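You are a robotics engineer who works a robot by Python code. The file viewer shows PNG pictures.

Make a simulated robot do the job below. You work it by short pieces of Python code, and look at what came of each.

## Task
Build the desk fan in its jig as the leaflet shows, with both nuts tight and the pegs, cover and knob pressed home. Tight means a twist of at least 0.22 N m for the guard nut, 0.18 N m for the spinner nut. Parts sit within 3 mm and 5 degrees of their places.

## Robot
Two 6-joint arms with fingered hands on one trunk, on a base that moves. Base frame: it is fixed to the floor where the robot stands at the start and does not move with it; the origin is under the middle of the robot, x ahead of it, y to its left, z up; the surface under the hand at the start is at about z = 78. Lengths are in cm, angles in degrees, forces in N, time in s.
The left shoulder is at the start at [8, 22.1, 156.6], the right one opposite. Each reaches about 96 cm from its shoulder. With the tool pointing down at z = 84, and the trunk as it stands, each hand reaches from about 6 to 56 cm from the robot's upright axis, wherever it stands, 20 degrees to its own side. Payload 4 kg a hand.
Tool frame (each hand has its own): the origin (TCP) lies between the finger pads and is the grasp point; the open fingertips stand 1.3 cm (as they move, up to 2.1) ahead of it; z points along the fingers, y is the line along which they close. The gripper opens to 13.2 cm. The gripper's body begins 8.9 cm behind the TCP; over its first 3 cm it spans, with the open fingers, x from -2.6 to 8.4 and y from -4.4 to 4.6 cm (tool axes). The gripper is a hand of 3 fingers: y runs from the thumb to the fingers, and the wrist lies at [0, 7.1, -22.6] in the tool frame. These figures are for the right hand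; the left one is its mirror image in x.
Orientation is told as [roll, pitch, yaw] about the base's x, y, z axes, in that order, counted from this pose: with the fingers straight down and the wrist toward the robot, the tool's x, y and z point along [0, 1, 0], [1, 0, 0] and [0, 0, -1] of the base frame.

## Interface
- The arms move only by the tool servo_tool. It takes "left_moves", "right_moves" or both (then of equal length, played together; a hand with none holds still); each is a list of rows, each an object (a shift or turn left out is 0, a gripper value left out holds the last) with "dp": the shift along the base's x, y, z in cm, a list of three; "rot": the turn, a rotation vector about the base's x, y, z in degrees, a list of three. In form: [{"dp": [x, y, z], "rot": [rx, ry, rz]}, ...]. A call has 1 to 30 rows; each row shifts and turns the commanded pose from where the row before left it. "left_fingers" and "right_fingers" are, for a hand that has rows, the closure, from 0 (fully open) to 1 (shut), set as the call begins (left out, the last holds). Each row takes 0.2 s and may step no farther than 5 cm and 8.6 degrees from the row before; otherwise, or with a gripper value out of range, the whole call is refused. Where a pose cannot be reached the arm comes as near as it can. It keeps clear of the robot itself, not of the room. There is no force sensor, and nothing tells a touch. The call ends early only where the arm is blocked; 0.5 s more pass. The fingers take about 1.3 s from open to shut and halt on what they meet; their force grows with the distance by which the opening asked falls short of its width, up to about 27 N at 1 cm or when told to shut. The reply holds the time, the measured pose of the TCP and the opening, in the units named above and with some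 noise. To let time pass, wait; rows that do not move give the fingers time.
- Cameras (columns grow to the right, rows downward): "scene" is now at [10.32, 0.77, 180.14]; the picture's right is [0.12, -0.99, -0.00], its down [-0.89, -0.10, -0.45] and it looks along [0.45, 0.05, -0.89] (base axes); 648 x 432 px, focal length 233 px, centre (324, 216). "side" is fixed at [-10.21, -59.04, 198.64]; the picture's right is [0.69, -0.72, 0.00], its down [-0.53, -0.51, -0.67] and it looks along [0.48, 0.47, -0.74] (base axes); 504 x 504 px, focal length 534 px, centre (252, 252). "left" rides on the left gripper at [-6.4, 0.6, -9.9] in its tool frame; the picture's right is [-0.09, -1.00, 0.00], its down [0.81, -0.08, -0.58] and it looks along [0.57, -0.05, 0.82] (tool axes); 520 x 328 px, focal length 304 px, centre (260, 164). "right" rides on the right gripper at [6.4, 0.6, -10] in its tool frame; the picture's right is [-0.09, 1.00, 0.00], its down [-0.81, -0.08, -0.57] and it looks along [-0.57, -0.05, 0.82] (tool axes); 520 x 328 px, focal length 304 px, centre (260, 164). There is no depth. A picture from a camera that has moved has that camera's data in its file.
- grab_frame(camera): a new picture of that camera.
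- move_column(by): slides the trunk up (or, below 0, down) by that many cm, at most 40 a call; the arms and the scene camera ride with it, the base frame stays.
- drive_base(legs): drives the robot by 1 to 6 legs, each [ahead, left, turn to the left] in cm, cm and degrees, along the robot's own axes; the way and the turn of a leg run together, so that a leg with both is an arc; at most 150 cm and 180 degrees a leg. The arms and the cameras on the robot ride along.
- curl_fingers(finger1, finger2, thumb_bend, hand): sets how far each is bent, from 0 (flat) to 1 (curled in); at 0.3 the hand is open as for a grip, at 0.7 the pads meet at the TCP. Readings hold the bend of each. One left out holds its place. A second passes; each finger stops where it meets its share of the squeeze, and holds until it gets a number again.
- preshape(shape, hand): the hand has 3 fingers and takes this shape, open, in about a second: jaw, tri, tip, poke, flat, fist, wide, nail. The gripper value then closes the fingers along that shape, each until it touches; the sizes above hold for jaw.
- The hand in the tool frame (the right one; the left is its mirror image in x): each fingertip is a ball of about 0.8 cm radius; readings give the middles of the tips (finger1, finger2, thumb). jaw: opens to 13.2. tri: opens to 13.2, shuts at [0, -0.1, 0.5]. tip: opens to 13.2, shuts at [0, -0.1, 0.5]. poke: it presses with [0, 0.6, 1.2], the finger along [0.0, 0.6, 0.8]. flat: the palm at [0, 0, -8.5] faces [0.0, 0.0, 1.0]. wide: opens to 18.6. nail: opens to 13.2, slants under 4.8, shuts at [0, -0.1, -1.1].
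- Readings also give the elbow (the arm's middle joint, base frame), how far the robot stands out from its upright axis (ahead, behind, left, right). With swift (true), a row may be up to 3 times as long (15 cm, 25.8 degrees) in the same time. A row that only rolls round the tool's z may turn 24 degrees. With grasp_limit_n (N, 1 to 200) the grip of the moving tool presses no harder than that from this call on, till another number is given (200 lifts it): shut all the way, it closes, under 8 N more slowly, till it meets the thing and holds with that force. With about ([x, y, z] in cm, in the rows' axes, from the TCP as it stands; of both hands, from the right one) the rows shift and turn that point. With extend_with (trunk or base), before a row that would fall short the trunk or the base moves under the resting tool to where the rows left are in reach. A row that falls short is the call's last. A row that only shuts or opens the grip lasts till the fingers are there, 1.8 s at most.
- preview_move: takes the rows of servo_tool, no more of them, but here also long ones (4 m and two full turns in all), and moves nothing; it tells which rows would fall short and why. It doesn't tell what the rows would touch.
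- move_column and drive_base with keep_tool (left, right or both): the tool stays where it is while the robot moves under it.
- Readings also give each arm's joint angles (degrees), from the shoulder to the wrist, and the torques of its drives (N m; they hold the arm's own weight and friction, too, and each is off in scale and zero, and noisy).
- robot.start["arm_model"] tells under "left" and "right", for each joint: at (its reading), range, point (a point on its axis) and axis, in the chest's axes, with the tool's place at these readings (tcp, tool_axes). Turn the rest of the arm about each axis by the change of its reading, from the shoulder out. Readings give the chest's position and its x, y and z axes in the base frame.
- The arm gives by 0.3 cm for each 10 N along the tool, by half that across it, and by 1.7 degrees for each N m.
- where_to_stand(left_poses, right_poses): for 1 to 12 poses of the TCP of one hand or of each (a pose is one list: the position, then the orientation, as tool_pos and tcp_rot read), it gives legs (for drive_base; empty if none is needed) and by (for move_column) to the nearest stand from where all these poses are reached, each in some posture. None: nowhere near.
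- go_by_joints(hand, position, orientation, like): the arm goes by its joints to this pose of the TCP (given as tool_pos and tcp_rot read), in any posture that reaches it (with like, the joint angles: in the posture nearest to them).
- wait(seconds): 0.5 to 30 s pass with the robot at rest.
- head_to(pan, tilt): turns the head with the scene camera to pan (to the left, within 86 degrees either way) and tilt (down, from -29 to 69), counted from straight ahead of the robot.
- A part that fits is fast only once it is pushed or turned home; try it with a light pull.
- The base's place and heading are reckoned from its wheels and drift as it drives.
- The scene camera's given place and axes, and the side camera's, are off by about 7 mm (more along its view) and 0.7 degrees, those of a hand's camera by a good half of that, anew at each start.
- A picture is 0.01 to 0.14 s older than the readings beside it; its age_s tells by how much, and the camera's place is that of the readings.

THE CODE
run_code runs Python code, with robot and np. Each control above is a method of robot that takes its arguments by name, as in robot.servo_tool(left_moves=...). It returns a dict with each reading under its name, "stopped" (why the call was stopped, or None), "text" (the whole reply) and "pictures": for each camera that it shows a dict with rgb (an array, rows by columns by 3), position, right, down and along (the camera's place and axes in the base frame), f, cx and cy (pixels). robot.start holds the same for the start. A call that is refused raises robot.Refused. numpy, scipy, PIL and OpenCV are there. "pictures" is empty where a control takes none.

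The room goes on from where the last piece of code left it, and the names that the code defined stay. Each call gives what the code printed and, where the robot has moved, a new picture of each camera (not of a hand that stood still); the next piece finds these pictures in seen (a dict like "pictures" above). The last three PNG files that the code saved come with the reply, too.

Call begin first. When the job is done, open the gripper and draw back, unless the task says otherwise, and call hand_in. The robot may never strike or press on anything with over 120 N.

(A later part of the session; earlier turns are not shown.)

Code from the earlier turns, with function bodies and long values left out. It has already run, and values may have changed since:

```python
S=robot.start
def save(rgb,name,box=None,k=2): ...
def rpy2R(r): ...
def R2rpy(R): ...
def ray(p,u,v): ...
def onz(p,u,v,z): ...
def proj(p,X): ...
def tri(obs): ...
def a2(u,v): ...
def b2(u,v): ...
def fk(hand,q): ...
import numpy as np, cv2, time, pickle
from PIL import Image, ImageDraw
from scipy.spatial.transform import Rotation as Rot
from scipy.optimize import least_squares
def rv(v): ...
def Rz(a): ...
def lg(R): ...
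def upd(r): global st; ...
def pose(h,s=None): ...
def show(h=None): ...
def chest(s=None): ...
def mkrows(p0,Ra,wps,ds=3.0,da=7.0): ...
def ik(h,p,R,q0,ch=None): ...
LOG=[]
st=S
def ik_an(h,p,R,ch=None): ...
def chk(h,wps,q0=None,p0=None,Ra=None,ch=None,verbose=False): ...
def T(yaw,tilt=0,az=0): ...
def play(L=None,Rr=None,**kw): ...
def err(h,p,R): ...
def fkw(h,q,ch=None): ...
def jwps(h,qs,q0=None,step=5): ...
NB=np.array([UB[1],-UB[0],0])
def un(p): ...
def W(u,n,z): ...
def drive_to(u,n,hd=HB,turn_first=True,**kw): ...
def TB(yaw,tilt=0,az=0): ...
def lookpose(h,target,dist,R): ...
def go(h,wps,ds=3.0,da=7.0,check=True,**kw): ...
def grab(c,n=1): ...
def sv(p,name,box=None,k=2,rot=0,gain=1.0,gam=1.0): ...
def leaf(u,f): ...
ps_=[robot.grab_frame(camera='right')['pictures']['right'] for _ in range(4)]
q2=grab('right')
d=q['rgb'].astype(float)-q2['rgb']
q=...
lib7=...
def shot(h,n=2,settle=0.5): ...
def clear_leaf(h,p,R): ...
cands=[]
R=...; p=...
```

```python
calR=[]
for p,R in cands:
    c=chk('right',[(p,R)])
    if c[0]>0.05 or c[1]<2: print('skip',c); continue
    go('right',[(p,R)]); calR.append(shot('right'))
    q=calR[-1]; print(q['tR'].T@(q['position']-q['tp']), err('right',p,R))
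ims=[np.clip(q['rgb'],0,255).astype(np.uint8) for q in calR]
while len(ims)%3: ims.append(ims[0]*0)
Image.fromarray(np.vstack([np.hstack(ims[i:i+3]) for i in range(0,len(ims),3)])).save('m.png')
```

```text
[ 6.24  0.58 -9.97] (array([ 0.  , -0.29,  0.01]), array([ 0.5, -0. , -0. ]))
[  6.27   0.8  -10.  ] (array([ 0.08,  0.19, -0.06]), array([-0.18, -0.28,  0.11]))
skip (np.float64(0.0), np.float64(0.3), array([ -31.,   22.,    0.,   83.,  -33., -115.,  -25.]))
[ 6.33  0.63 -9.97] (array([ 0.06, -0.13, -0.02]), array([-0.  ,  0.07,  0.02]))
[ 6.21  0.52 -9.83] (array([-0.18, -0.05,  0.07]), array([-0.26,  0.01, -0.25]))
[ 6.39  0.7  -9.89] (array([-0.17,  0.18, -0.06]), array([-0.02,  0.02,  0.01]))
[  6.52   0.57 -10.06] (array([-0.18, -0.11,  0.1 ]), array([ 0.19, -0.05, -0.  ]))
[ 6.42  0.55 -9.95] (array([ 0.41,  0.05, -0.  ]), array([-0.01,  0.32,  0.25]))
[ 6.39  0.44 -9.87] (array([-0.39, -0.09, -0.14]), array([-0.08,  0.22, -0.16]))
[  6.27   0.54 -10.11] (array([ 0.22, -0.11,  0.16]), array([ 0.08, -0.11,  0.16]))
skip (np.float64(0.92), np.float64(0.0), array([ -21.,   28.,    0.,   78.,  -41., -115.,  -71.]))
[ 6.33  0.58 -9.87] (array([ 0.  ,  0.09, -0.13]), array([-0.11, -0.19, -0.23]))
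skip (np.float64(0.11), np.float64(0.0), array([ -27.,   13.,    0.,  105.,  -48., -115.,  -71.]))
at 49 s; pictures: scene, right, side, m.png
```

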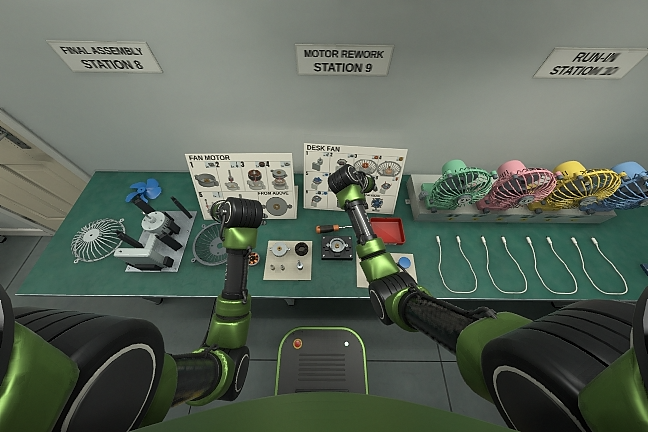

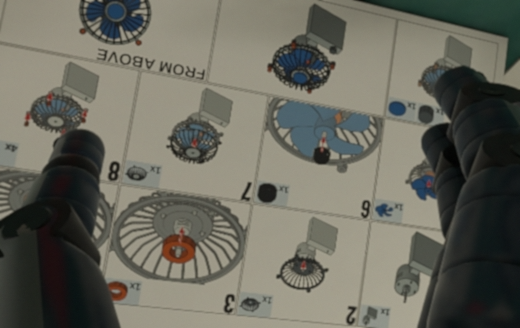

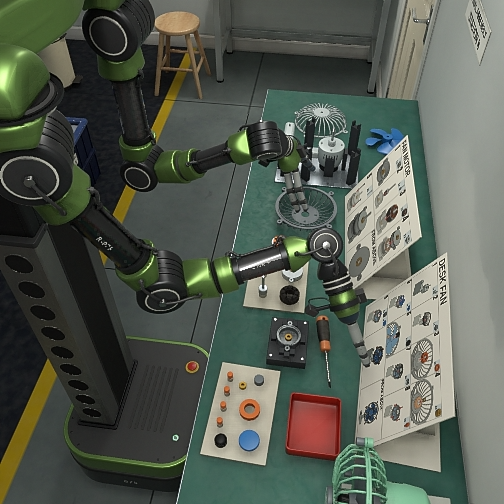

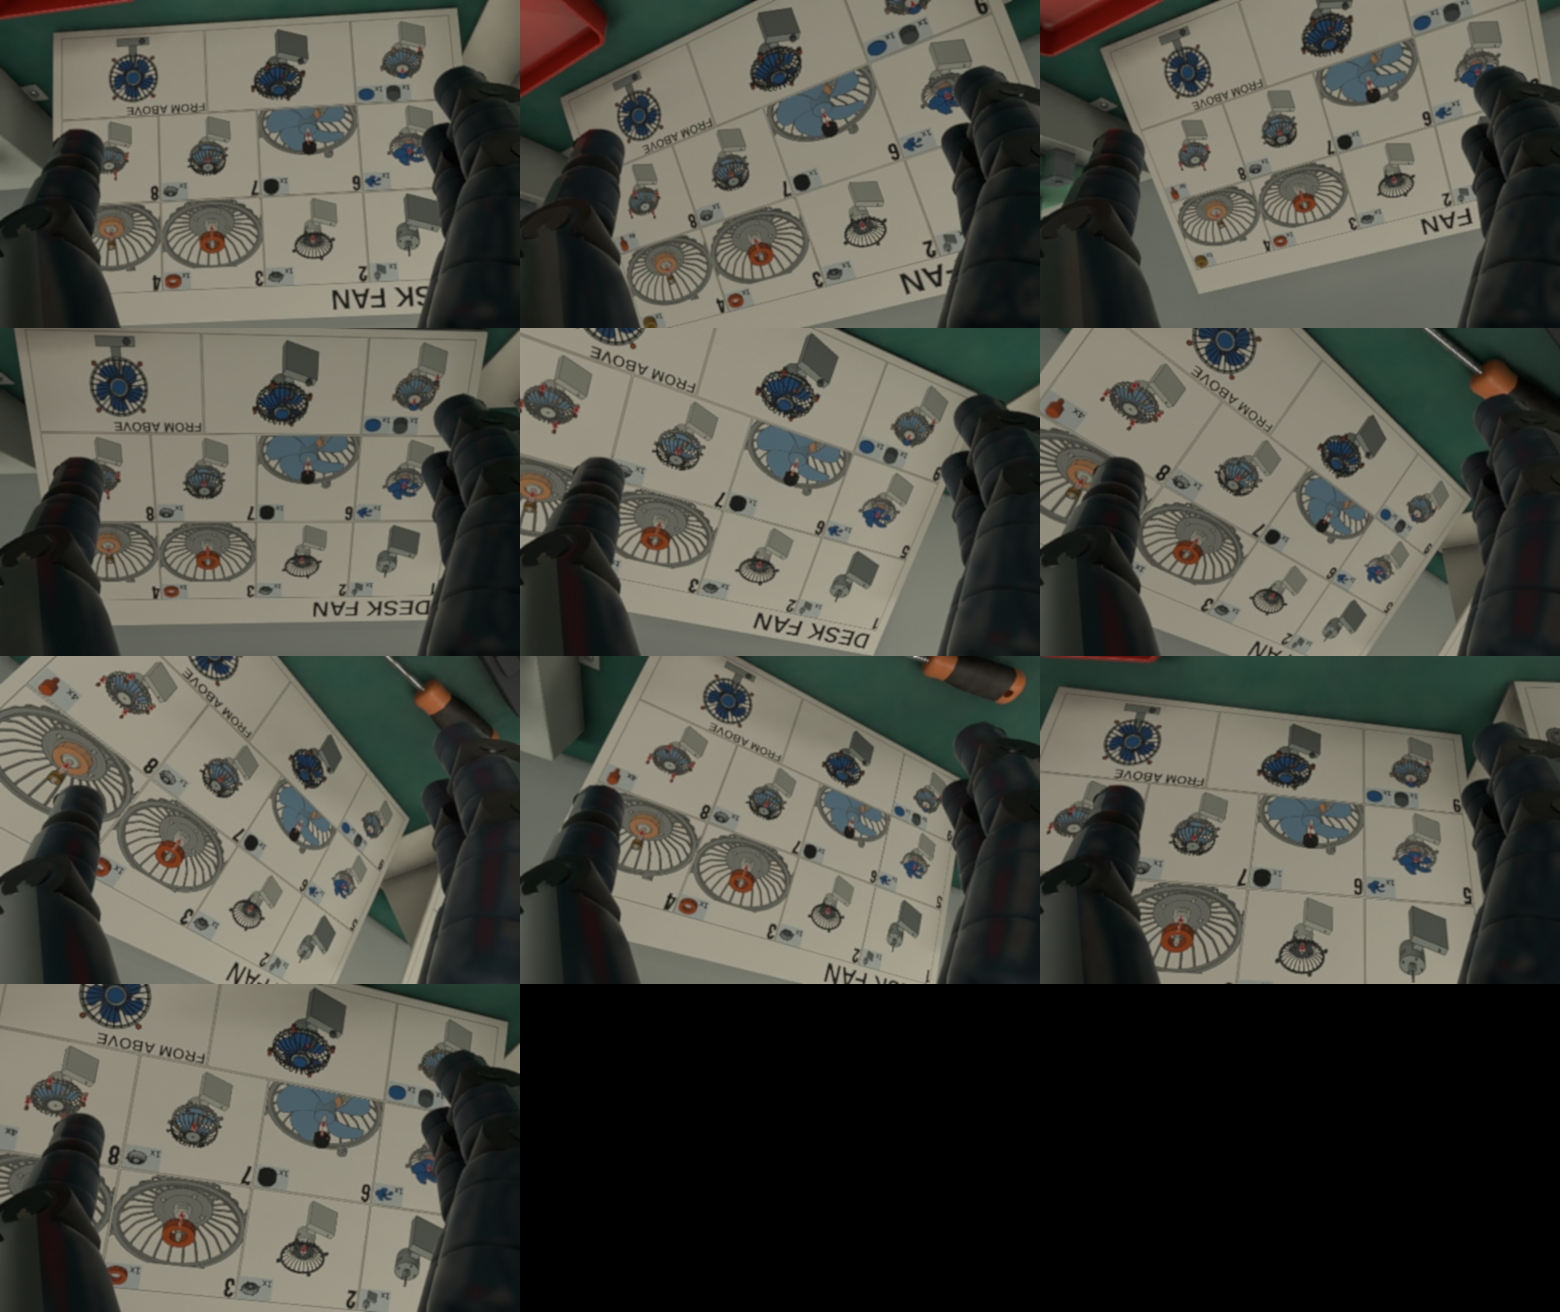

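```python
lib8=r'''
def gray(q): return cv2.cvtColor(np.clip(q['rgb'],0,255).astype(np.uint8),cv2.COLOR_RGB2GRAY)
def camR(q): 
    M=np.array([q['right'],q['down'],q['along']],float).T
    u,s,v=np.linalg.svd(M); return u@v
def tracks(cal,mask,ref=0):
    sift=cv2.SIFT_create(contrastThreshold=0.02)
    G=[gray(q) for q in cal]
    F=[sift.detectAndCompute(cv2.resize(g,None,fx=2,fy=2),cv2.resize(mask,None,fx=2,fy=2)) for g in G]
    pts=cv2.goodFeaturesToTrack(G[ref],150,0.03,9,mask=cv2.erode(mask,np.ones((15,15),np.uint8)))[:,0]
    obs=[]
    def nrm(g):
        g=g.astype(np.float32); m=cv2.GaussianBlur(g,(0,0),8); return np.clip(128+150*(g-m)/(m+10),0,255).astype(np.uint8)
    for i in range(len(cal)):
        if i==ref: obs+=[(i,j,*pts[j]) for j in range(len(pts))]; continue
        m=cv2.BFMatcher().knnMatch(F[ref][1],F[i][1],k=2); m=[a for a,b in m if a.distance<0.8*b.distance]
        A=np.float32([F[ref][0][a.queryIdx].pt for a in m])/2-.25;B=np.float32([F[i][0][a.trainIdx].pt for a in m])/2-.25
        H,inl=cv2.findHomography(A,B,cv2.RANSAC,1.5)
        w=cv2.warpPerspective(G[i],H,(520,328),flags=cv2.INTER_CUBIC|cv2.WARP_INVERSE_MAP)
        wm=cv2.erode(cv2.warpPerspective(mask,H,(520,328),flags=cv2.INTER_NEAREST|cv2.WARP_INVERSE_MAP),np.ones((17,17),np.uint8))
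        p1,s,e=cv2.calcOpticalFlowPyrLK(nrm(G[ref]),nrm(w),pts.copy(),None,winSize=(17,17),maxLevel=0)
        ok=(s[:,0]==1)&(np.linalg.norm(p1-pts,axis=1)<1.5)&(wm[pts[:,1].astype(int),pts[:,0].astype(int)]>0)
        p2=cv2.perspectiveTransform(p1[None],H)[0]
        obs+=[(i,j,*p2[j]) for j in np.where(ok)[0]]
        print(i,len(m),int(inl.sum()),int(ok.sum()),np.round(np.std((p1-pts)[ok]),2),end=' | ')
    obs=np.array(obs); cnt=np.bincount(obs[:,1].astype(int)); obs=obs[cnt[obs[:,1].astype(int)]>=4]
    ids,inv=np.unique(obs[:,1],return_inverse=True); obs[:,1]=inv
    obs[:,2:]+=0.5
    return obs
def ba(cal,obs,src='cam',sp=0.1,sr=0.15,fixf=True):
    from scipy.sparse import lil_matrix
    n=len(cal); m=int(obs[:,1].max())+1; I=obs[:,0].astype(int);J=obs[:,1].astype(int)
    h=cal[0]['h']
    if src=='cam': C=np.array([q['position'] for q in cal],float); RR=np.array([camR(q) for q in cal])
    else:
        c0=np.mean([q['tR'].T@(q['position']-q['tp']) for q in cal],0); r0=Rot.from_matrix([q['tR'].T@camR(q) for q in cal]).mean().as_matrix()
        C=np.array([q['tp']+q['tR']@c0 for q in cal]);RR=np.array([q['tR']@r0 for q in cal])
    X0=np.array([tri([(cal[int(o[0])],o[2],o[3]) for o in obs[J==j]])[0] for j in range(m)])
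    def f(x):
        g=x[:8];D=x[8:8+6*n].reshape(n,6);X=x[8+6*n:].reshape(m,3)
        Rg=rv(g[3:6]); Rc=np.array([RR[i]@rv(D[i,3:])@Rg for i in range(n)]); Cc=C+RR@g[:3]+D[:,:3]
        Y=np.einsum('nji,nj->ni',Rc[I],X[J]-Cc[I]); xy=Y[:,:2]/Y[:,2:]
        xy=xy*(1+g[7]*0.01*(xy**2).sum(1,keepdims=True))
        e=(xy*(304.5+g[6])+[260,164]-obs[:,2:])/0.3
        return np.r_[e.ravel(),(D[:,:3]/sp).ravel(),(D[:,3:]/sr).ravel(),g[:3]/0.4,g[3:6]/0.4,g[6]/(0.01 if fixf else 5),g[7]/(0.01 if fixf else 5)]
    s=least_squares(f,np.r_[np.zeros(8+6*n),X0.ravel()],loss='soft_l1',f_scale=2,max_nfev=25)
    cov=np.linalg.inv(s.jac.T@s.jac); D=s.x[8:8+6*n].reshape(n,6)
    print(src,'g',np.round(s.x[:8],3).tolist(),'sd',np.round(np.sqrt(np.diag(cov))[:8],3).tolist(),'px',round(np.std(s.fun[:2*len(obs)])*0.3,3),'Dstd',np.round(D.std(0),3).tolist())
    return s.x[:8],D,s.x[8+6*n:].reshape(m,3)
'''
exec(lib8)
mR=np.ones((328,520),np.uint8)*255
cv2.fillPoly(mR,[np.array([[0,195],[45,135],[75,122],[112,135],[105,260],[130,328],[0,328]]),np.array([[425,65],[470,58],[520,90],[520,328],[408,328],[430,200],[414,140]])],0)
obsR=tracks(calR,mR); print(len(obsR))
g1,D1,X1=ba(calR,obsR,'cam'); g2,D2,X2=ba(calR,obsR,'tool'); g3,D3,X3=ba(calR,obsR,'cam',fixf=False)
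print(D1)
```

```text
1 598 501 122 0.09 | 2 625 518 122 0.08 | 3 640 554 144 0.1 | 4 527 405 102 0.09 | 5 492 358 106 0.12 | 6 461 346 112 0.2 | 7 560 458 137 0.1 | 8 528 411 90 0.08 | 9 499 399 100 0.09 | 1163
cam g [-0.117, 0.461, 0.036, -0.322, -0.018, 0.368, -0.0, -0.0] sd [0.107, 0.129, 0.244, 0.13, 0.156, 0.18, 0.01, 0.01] px 0.052 Dstd [0.052, 0.056, 0.057, 0.036, 0.068, 0.044]
tool g [0.07, 0.427, -0.06, -0.297, -0.085, 0.379, 0.0, -0.0] sd [0.107, 0.125, 0.241, 0.132, 0.157, 0.18, 0.01, 0.01] px 0.053 Dstd [0.046, 0.04, 0.058, 0.069, 0.088, 0.05]
cam g [-0.119, 0.459, 0.033, -0.325, -0.011, 0.369, -0.146, -0.11] sd [0.107, 0.129, 0.25, 0.136, 0.156, 0.18, 0.79, 0.226] px 0.052 Dstd [0.053, 0.056, 0.058, 0.034, 0.066, 0.045]
[[-0.04 -0.02 -0.02  0.    0.03  0.1 ]
 [-0.04 -0.08 -0.1   0.   -0.14 -0.01]
 [ 0.03 -0.03  0.02 -0.01  0.04  0.04]
 [-0.    0.11  0.01 -0.02 -0.03  0.04]
 [-0.1  -0.01  0.01  0.03 -0.02 -0.02]
 [ 0.01 -0.07 -0.04 -0.07 -0.05 -0.01]
 [ 0.02  0.01  0.13  0.02  0.06 -0.07]
 [ 0.06  0.07  0.05 -0.06  0.12 -0.01]
 [ 0.09  0.04 -0.04 -0.01  0.03 -0.03]
 [-0.03 -0.01 -0.02  0.06 -0.03  0.02]]
at 49 s; pictures: none, as the robot has not moved
```

```python
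g,D,X=ba(calR,obsR,'tool',sp=0.3,sr=0.3)
used=[c for i,c in enumerate(cands) if i not in (2,10,12)]
c0=np.mean([q['tR'].T@(q['position']-q['tp']) for q in calR],0); r0=Rot.from_matrix([q['tR'].T@camR(q) for q in calR]).mean().as_matrix()
print(c0,np.round(r0,4).tolist())
rowsA=[]
for q,d,(pt,Rt) in zip(calR,D,used):
    Cc=q['tp']+q['tR']@c0+d[:3]; Rt_true=q['tR']@r0@rv(d[3:])@r0.T; ptrue=Cc-Rt_true@c0
    pf,Rf,_=fkw('right',q['q'],q['ch'])
    pc=q['position']-camR(q)@r0.T@c0
    rowsA.append(np.r_[q['tp']-ptrue,pc-ptrue,pf-ptrue,pt-ptrue,lg(q['tR']@Rt_true.T),lg(Rf@Rt_true.T),lg(Rt@Rt_true.T)])
A=np.array(rowsA); print('read cam fk target | rot: read fk target'); print(A); print(A.std(0))
print([q['ch'][0].tolist() for q in calR])
```

```text
tool g [0.003, 0.276, 0.017, -0.223, -0.01, 0.212, 0.0, -0.0] sd [0.226, 0.271, 0.36, 0.221, 0.245, 0.279, 0.01, 0.01] px 0.052 Dstd [0.069, 0.056, 0.06, 0.079, 0.098, 0.056]
[ 6.34  0.59 -9.95] [[-0.0931, -0.8146, -0.5725], [0.9957, -0.0762, -0.0534], [-0.0001, -0.575, 0.8182]]
read cam fk target | rot: read fk target
[[ 0.06  0.09  0.01  0.09  0.02  0.05 -0.22  0.37  0.11  0.06 -0.21  0.03 -0.04 -0.11  0.03 -0.12 -0.09 -0.01  0.46 -0.12  0.03]
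 [-0.05  0.02  0.05  0.22  0.06  0.15 -0.1   0.34  0.23  0.03  0.22 -0.01  0.02  0.09 -0.09 -0.16 -0.21  0.06 -0.16 -0.19  0.01]
 [ 0.06 -0.01 -0.03  0.09  0.01 -0.02 -0.16  0.37  0.21  0.12 -0.14 -0.05 -0.03  0.1   0.03 -0.13 -0.18 -0.05 -0.03  0.17  0.05]
 [ 0.02  0.04 -0.04  0.08 -0.14 -0.06 -0.15  0.36  0.15 -0.15 -0.01  0.03  0.05 -0.01  0.03 -0.13 -0.15  0.06 -0.22 -0.   -0.21]
 [ 0.06 -0.12  0.05  0.1  -0.04 -0.05  0.02  0.4   0.24 -0.11  0.05 -0.01 -0.03  0.03 -0.04 -0.24 -0.21 -0.05 -0.05  0.04 -0.03]
 [ 0.07 -0.06 -0.08 -0.12 -0.01 -0.02 -0.    0.42  0.23 -0.1  -0.17  0.03 -0.01  0.15 -0.1  -0.26 -0.14  0.01  0.18  0.1  -0.1 ]
 [-0.1  -0.09 -0.09 -0.18 -0.12 -0.1  -0.31  0.26  0.19  0.31 -0.04 -0.1  -0.18 -0.02 -0.03 -0.26 -0.07 -0.02 -0.19  0.31  0.23]
 [-0.06  0.03  0.07 -0.19 -0.12 -0.02 -0.35  0.34  0.14 -0.45 -0.05 -0.07 -0.04 -0.11  0.07 -0.1  -0.1  -0.08 -0.12  0.12 -0.09]
 [-0.09  0.04 -0.04 -0.09 -0.03  0.12 -0.29  0.35  0.3   0.13 -0.07  0.12  0.07 -0.04 -0.02 -0.13 -0.14  0.01  0.15 -0.15  0.14]
 [ 0.03  0.06  0.07  0.05 -0.02  0.03 -0.23  0.35  0.14  0.03  0.15 -0.05  0.18 -0.01  0.13 -0.1  -0.1   0.02  0.07 -0.2  -0.09]]
[0.07 0.07 0.06 0.13 0.06 0.08 0.12 0.04 0.05 0.19 0.13 0.06 0.09 0.08 0.07 0.06 0.05 0.04 0.2  0.16 0.12]
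[[25.43, 31.37, 148.47], [25.45, 31.35, 148.47], [25.3, 31.42, 148.52], [25.35, 31.39, 148.52], [25.56, 31.46, 148.54], [25.52, 31.46, 148.54], [25.36, 31.27, 148.5], [25.36, 31.27, 148.5], [25.36, 31.29, 148.55], [25.38, 31.35, 148.48]]
at 49 s; pictures: none, as the robot has not moved
```

```python
go('right',[(W(16,38,102),TB(95,15))])
def leafM(u,f): return W(u,54.5+14.5*f,78+26*f)
candsL=[]
for yaw,tilt,dist,du,df in [(90,20,32,0,0),(70,25,30,0,0),(60,34,30,-3,0),(75,35,32,4,.1),(95,40,30,0,0),(115,35,28,-4,0),(135,30,30,0,-.1),(150,20,30,0,0),(125,10,32,4,0),(100,5,28,-4,-.1),(80,12,28,0,-.1),(105,22,25,0,0),(100,28,37,0,0)]:
    R=TB(-yaw,tilt); p=lookpose('left',leafM(72+du,0.5+df),dist,R); candsL.append((p,R))
    print(un(p),np.array(clear_leaf('left',p,R))-[3,0])
calL=[]
for p,R in candsL:
    c=chk('left',[(p,R)])
    if c[0]>0.05 or c[1]<2 or clear_leaf('left',p,R)[0]<9: print('skip',c); continue
    go('left',[(p,R)]); calL.append(shot('left'))
ims=[np.clip(q['rgb'],0,255).astype(np.uint8) for q in calL]
while len(ims)%3: ims.append(ims[0]*0)
Image.fromarray(np.vstack([np.hstack(ims[i:i+3]) for i in range(0,len(ims),3)])).save('m.png')
```

```text
[ 71.    45.03 102.31] [ 20.58 101.09]
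[ 67.49  46.7  100.21] [16.19 97.81]
[62.87 46.22 98.26] [15.34 94.83]
[ 71.97  44.67 100.57] [19.18 98.26]
[72.04 44.07 95.36] [17.95 93.63]
[71.32 46.88 96.54] [14.22 93.43]
[78.93 45.84 97.03] [13.8  92.94]
[ 80.82  50.96 102.72] [ 9.75 99.01]
[ 81.97  48.79 105.31] [ 14.67 103.19]
[ 68.87  49.64 100.58] [14.5  99.16]
[69.55 48.51 99.25] [14.18 97.67]
[73.4  50.59 97.93] [11.67 95.91]
[ 73.32  39.19 102.16] [ 25.76 100.32]
at 74 s; pictures: scene, right, left, side, m.png
```

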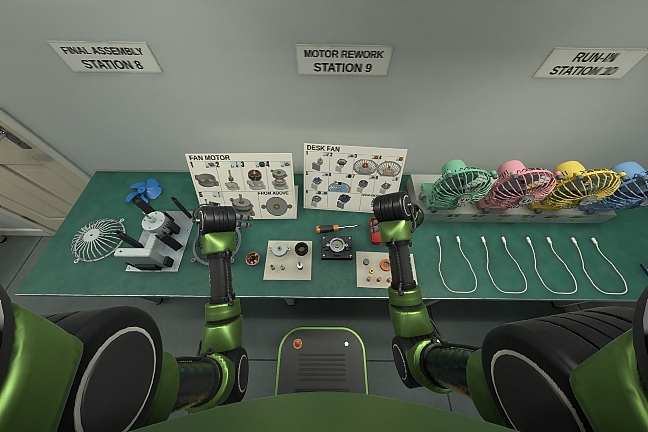

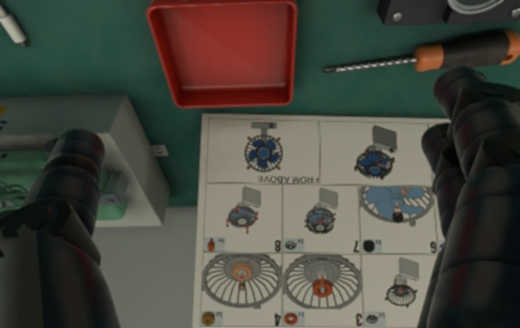

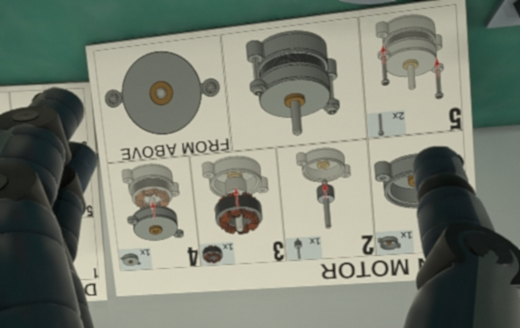

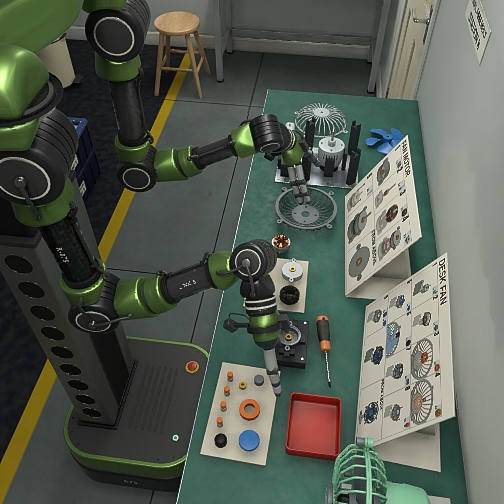

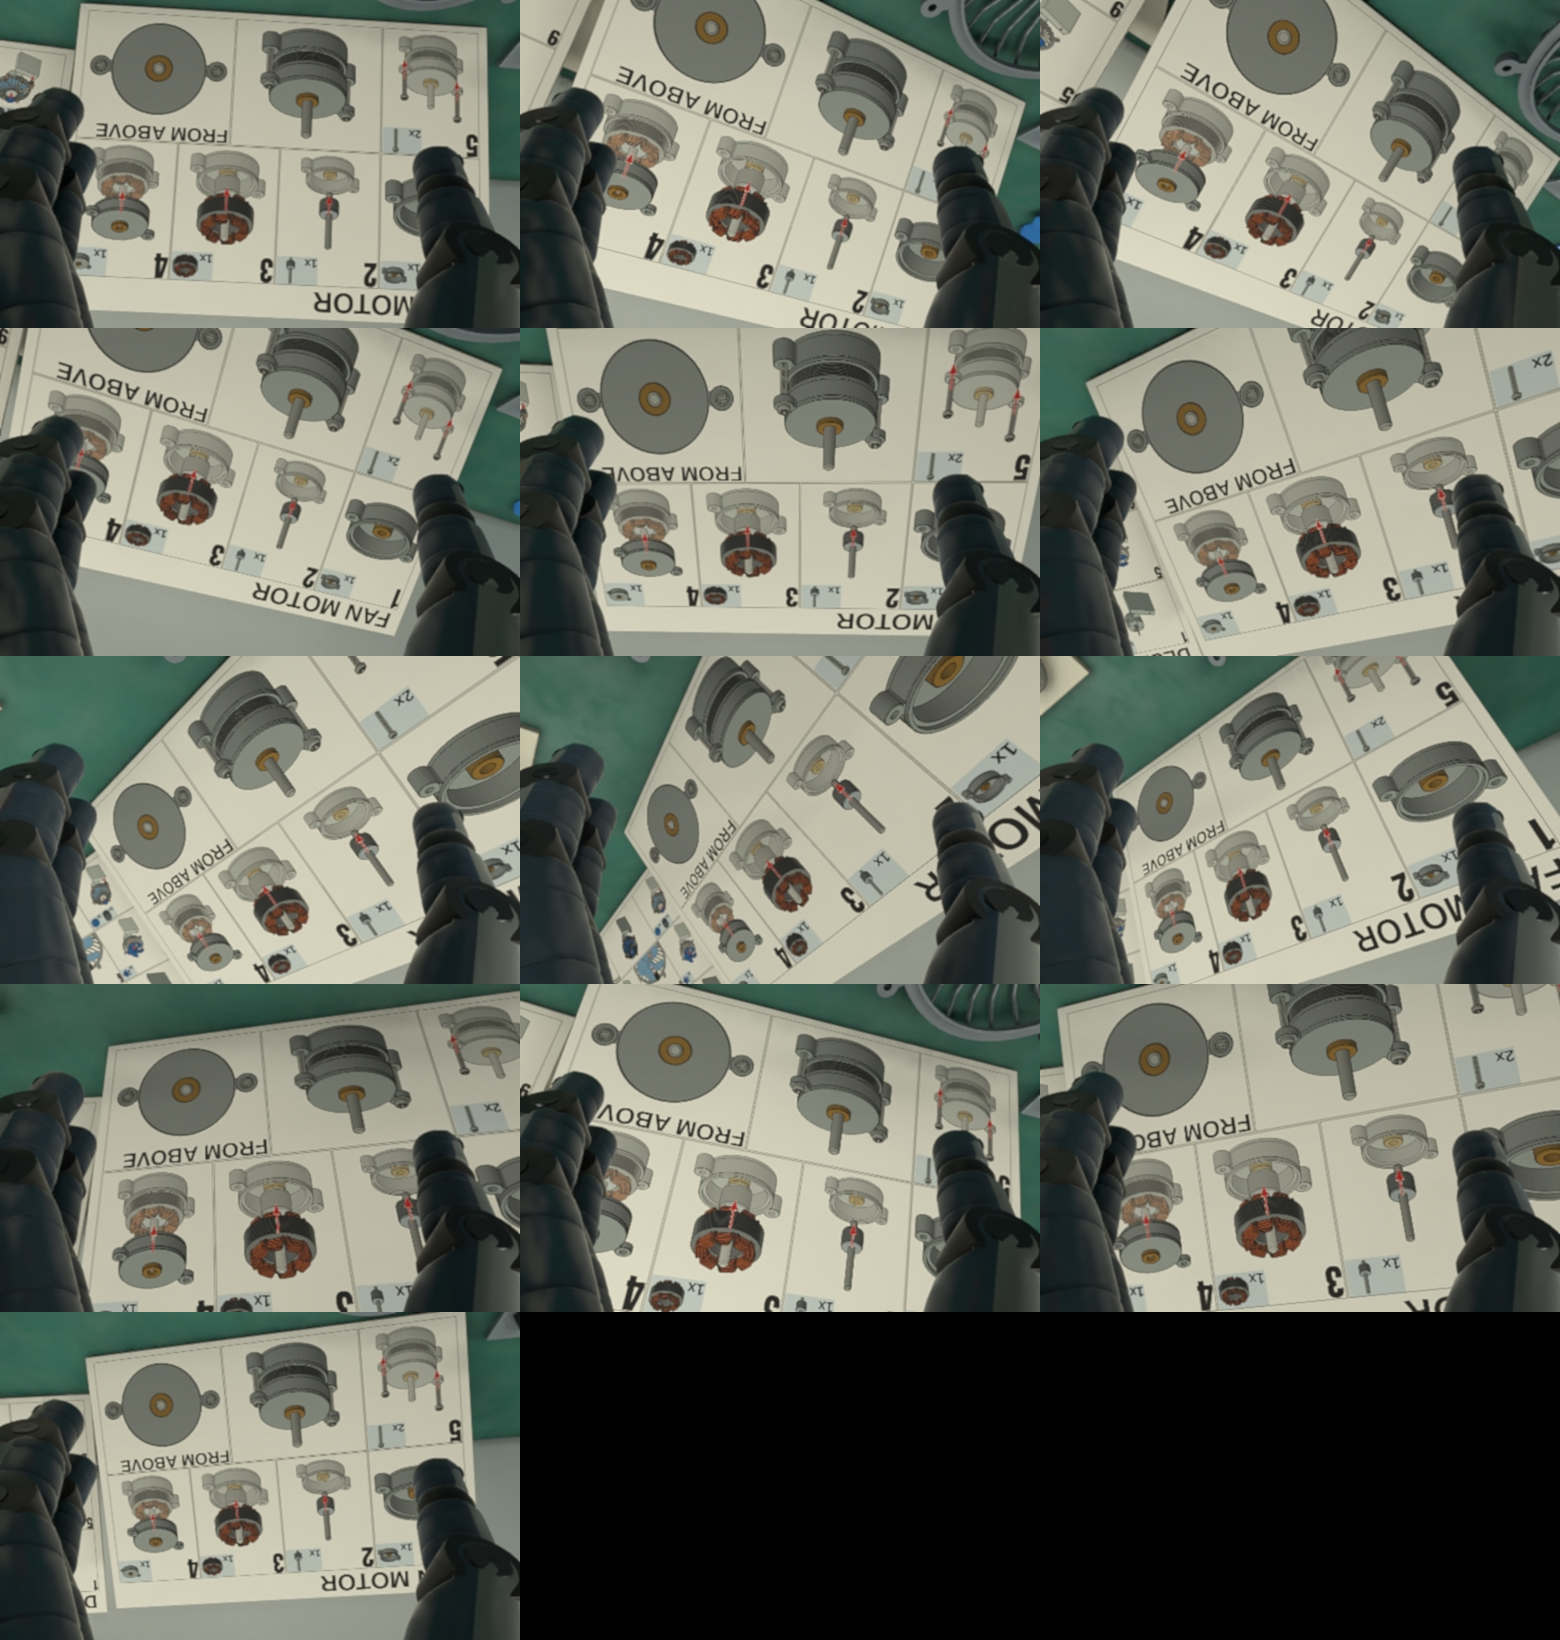

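```python
mL=np.ones((328,520),np.uint8)*255
cv2.fillPoly(mL,[np.array([[0,100],[50,80],[90,90],[102,150],[92,230],[105,328],[0,328]]),np.array([[408,145],[460,138],[480,200],[520,235],[520,328],[405,328]])],0)
obsL=tracks(calL,mL); print(len(obsL))
NOM={}
for h,cal in (('right',calR),('left',calL)):
    NOM[h]=(np.mean([q['tR'].T@(q['position']-q['tp']) for q in cal],0),Rot.from_matrix([q['tR'].T@camR(q) for q in cal]).mean().as_matrix()); print(NOM[h][0])
NOM['right']=(np.array([6.37,0.59,-9.96]),NOM['right'][1]); NOM['left']=(np.array([-6.39,0.59,-9.94]),NOM['left'][1])
lib9=r'''
def fuse(q):
    c0,r0=NOM[q['h']]
    Rc=camR(q)@r0.T; R=Rot.from_matrix([Rc,q['tR']]).mean().as_matrix()
    return 0.5*(q['tp']+np.array(q['position'])-Rc@c0),R
def withcam(q,p,R,c,r):
    q=dict(q); q['position']=p+R@c; M=R@r; q['right'],q['down'],q['along']=M[:,0],M[:,1],M[:,2]; q['tp'],q['tR']=p,R; return q
def nomcam(q): return withcam(q,*fuse(q),*NOM[q['h']])
def look(h,n=2,settle=0.5):
    q=shot(h,n,settle); raw=dict(q); raw.pop('rgb')
    q=withcam(q,*fuse(q),*CAL[h]); q['raw']=raw
    return q
def toolcam(h,rgb=None):
    return withcam({'f':304.5,'cx':260.,'cy':164.,'rgb':rgb,'h':h},np.zeros(3),np.eye(3),*CAL[h])
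def ov(q,name,curves=(),pts=(),box=None,k=3,rot=0,gain=1.3,gam=1.0,ret=False):
    a=255*np.clip(np.asarray(q['rgb']).astype(float)*gain/255,0,1)**gam
    H_,W_=a.shape[:2]
    box=[int(v) for v in (box or (0,0,W_,H_))]
    M=np.array([[k,0,(0.5-box[0])*k-0.5],[0,k,(0.5-box[1])*k-0.5]],float)
    a=cv2.warpAffine(a,M,(int((box[2]-box[0])*k),int((box[3]-box[1])*k)),flags=cv2.INTER_CUBIC)
    a=np.clip(a,0,255).astype(np.uint8).copy()
    cols=[(255,0,0),(0,255,0),(255,255,0),(0,255,255),(255,0,255),(255,255,255)]
    for i,c in enumerate(curves):
        uv=(proj(q,c)-box[:2])*k-0.5
        cv2.polylines(a,[np.round(np.clip(uv,-1e5,1e5)*16).astype(np.int32)],False,cols[i%6],1,cv2.LINE_AA,4)
    for i,X in enumerate(pts):
        uv=(proj(q,X)-box[:2])*k-0.5
        cv2.drawMarker(a,tuple(int(round(v)) for v in np.clip(uv,-1e4,1e4)),cols[i%6],cv2.MARKER_CROSS,12,1)
    a=np.ascontiguousarray(np.rot90(a,rot))
    if ret: return a
    Image.fromarray(a).save(name)
def circ(c,r,R=None,n=72):
    t=np.linspace(0,2*np.pi,n+1); P_=np.stack([r*np.cos(t),r*np.sin(t),0*t],1)
    return np.asarray(c)+(P_ if R is None else P_@R.T)
def sheet(ims,name,cols=2):
    h=max(i.shape[0] for i in ims);w=max(i.shape[1] for i in ims)
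    ims=[np.pad(i,((0,h-i.shape[0]),(0,w-i.shape[1]),(0,0))) for i in ims]
    while len(ims)%cols: ims.append(ims[0]*0)
    Image.fromarray(np.vstack([np.hstack(ims[i:i+cols]) for i in range(0,len(ims),cols)])).save(name)
'''
exec(lib9)
CAL={}
for h,cal,ob in (('right',calR,obsR),('left',calL,obsL)):
    g,D,X=ba([nomcam(q) for q in cal],ob,'cam',sp=0.065,sr=0.07)
    c0,r0=NOM[h]; CAL[h]=(c0+r0@g[:3],r0@rv(g[3:6])); print(h,CAL[h][0])
ims=[]
for h,cal in (('right',calR),('left',calL)):
    q=toolcam(h,cal[0]['rgb']); cs=[]
    for t in cal[0]['tips']:
        d=t-q['position']; d/=np.linalg.norm(d); a=np.cross(d,[1,0,0]);a/=np.linalg.norm(a); cs.append(circ(t,0.8,np.array([a,np.cross(d,a),d]).T))
    ims.append(ov(q,'',cs,[np.zeros(3)],k=2.5,gain=1.5,gam=0.7,ret=True))
sheet(ims,'m.png',1)
```

```text
1 470 367 108 0.08 | 2 387 304 105 0.14 | 3 451 357 119 0.09 | 4 455 358 127 0.11 | 5 364 253 89 0.09 | 6 376 256 99 0.14 | 7 296 197 104 0.21 | 8 414 326 127 0.12 | 9 345 247 87 0.14 | 10 344 238 76 0.09 | 11 331 229 85 0.16 | 12 486 391 141 0.09 | 1409
[ 6.34  0.59 -9.95]
[-6.38  0.59 -9.98]
cam g [-0.006, 0.476, -0.027, -0.313, -0.079, 0.388, -0.0, -0.0] sd [0.073, 0.089, 0.182, 0.075, 0.095, 0.114, 0.01, 0.01] px 0.053 Dstd [0.039, 0.029, 0.047, 0.028, 0.04, 0.026]
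right [  6.     0.55 -10.26]
cam g [0.148, -0.282, 0.011, 0.11, 0.068, 0.042, -0.0, -0.0] sd [0.059, 0.073, 0.154, 0.056, 0.079, 0.096, 0.01, 0.01] px 0.059 Dstd [0.038, 0.026, 0.051, 0.025, 0.034, 0.044]
left [-6.63  0.46 -9.77]
at 74 s; pictures: m.png
```

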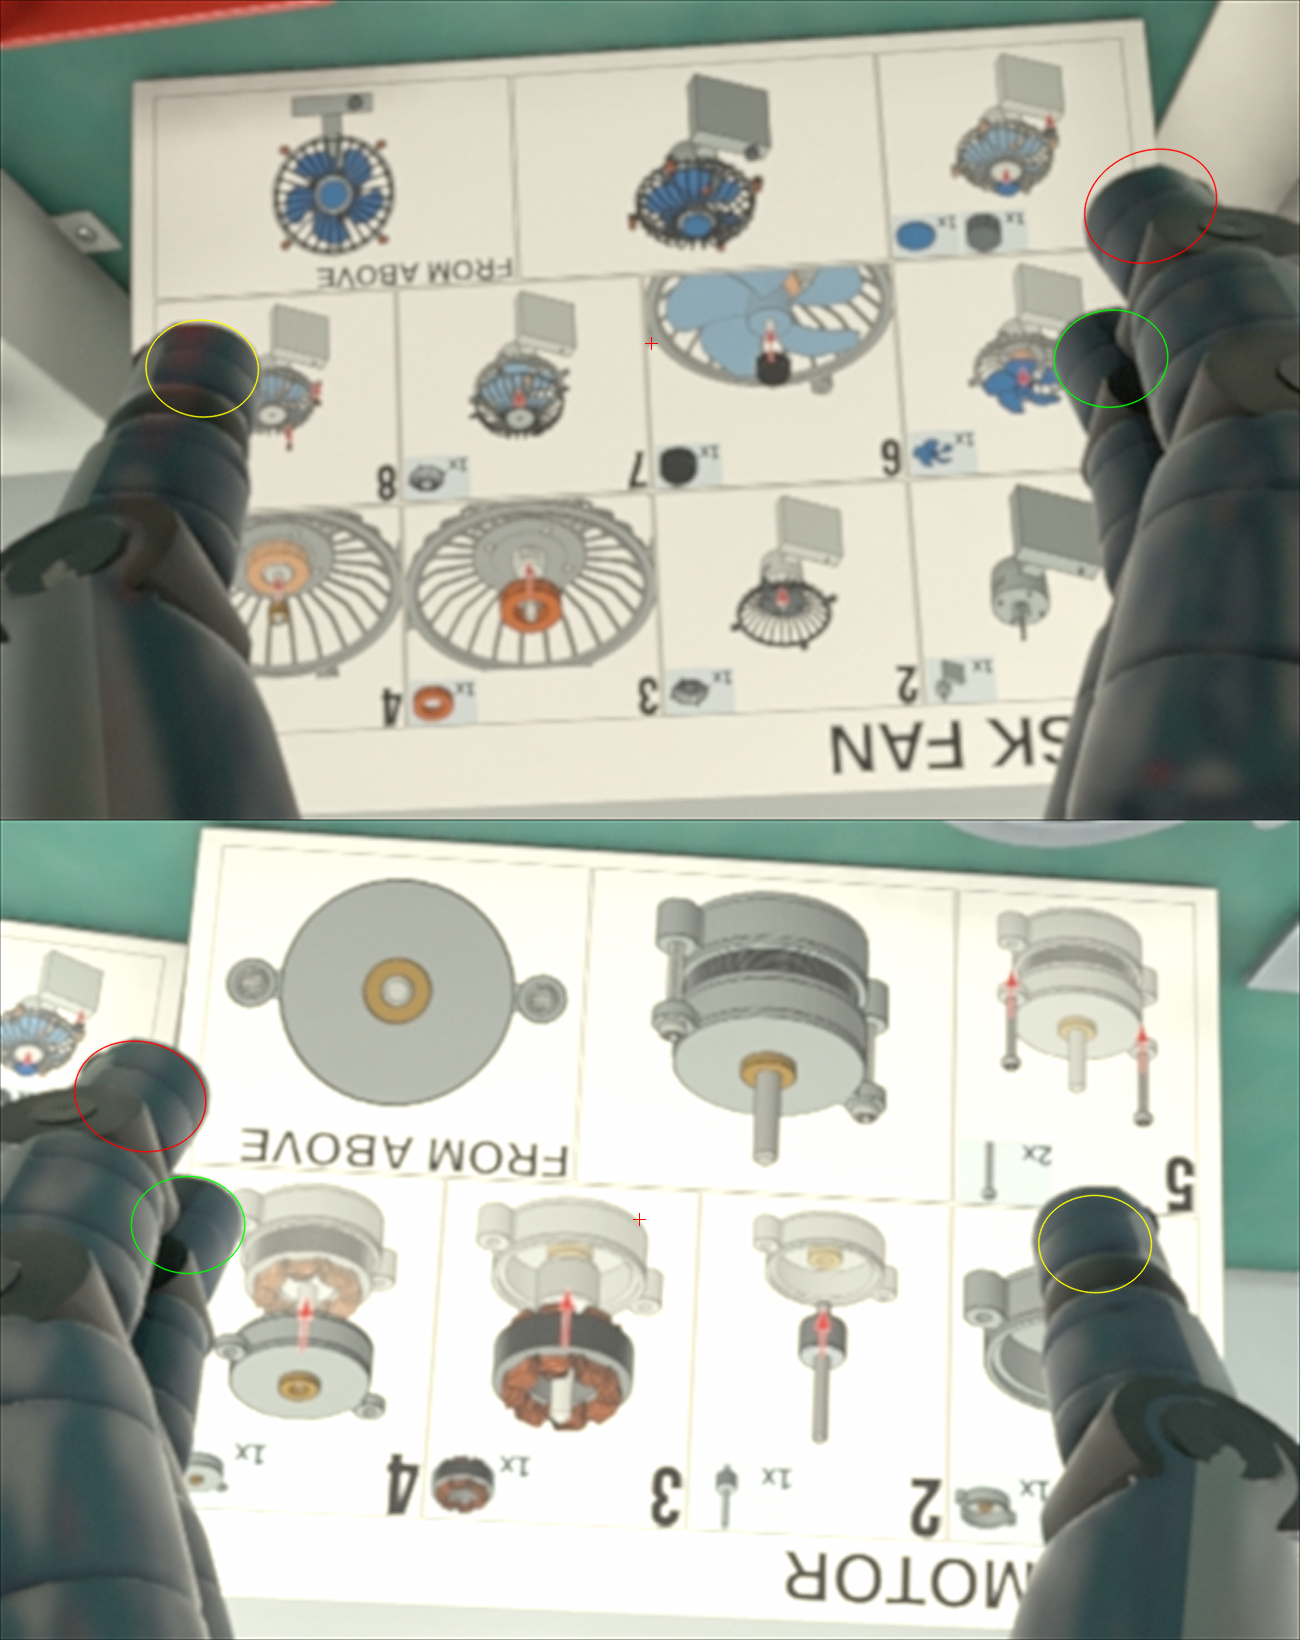

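```python
go('left',[(W(68,36,108),TB(-100,20))])
upd(robot.move_column(by=6))
matp=[]
for yaw,tilt,az,d in [(95,0,0,24),(140,0,0,24),(100,25,0,22)]:
    R=TB(yaw,tilt,az); p=lookpose('right',W(13,30,79),d,R); print(un(p),chk('right',[(p,R)]))
    go('right',[(p,R)]); matp.append(look('right',3)); ov(matp[-1],f'm{len(matp)}.png',k=3,rot=0,gain=1.3)
```

```text
[12.96 22.69 88.68] (np.float64(0.0), np.float64(13.2), array([ -5., -20.,   0., 105., -40., -88., -86.]))
[ 7.81 24.86 88.68] (np.float64(0.0), np.float64(29.2), array([  14.,  -23.,    0.,  107.,  -23.,  -50., -143.]))
[12.43 21.04 83.7 ] (np.float64(0.0), np.float64(33.5), array([ -9., -32.,   0.,  99., -56., -57., -52.]))
at 84 s; pictures: scene, right, left, side, m1.png, m2.png, m3.png
```

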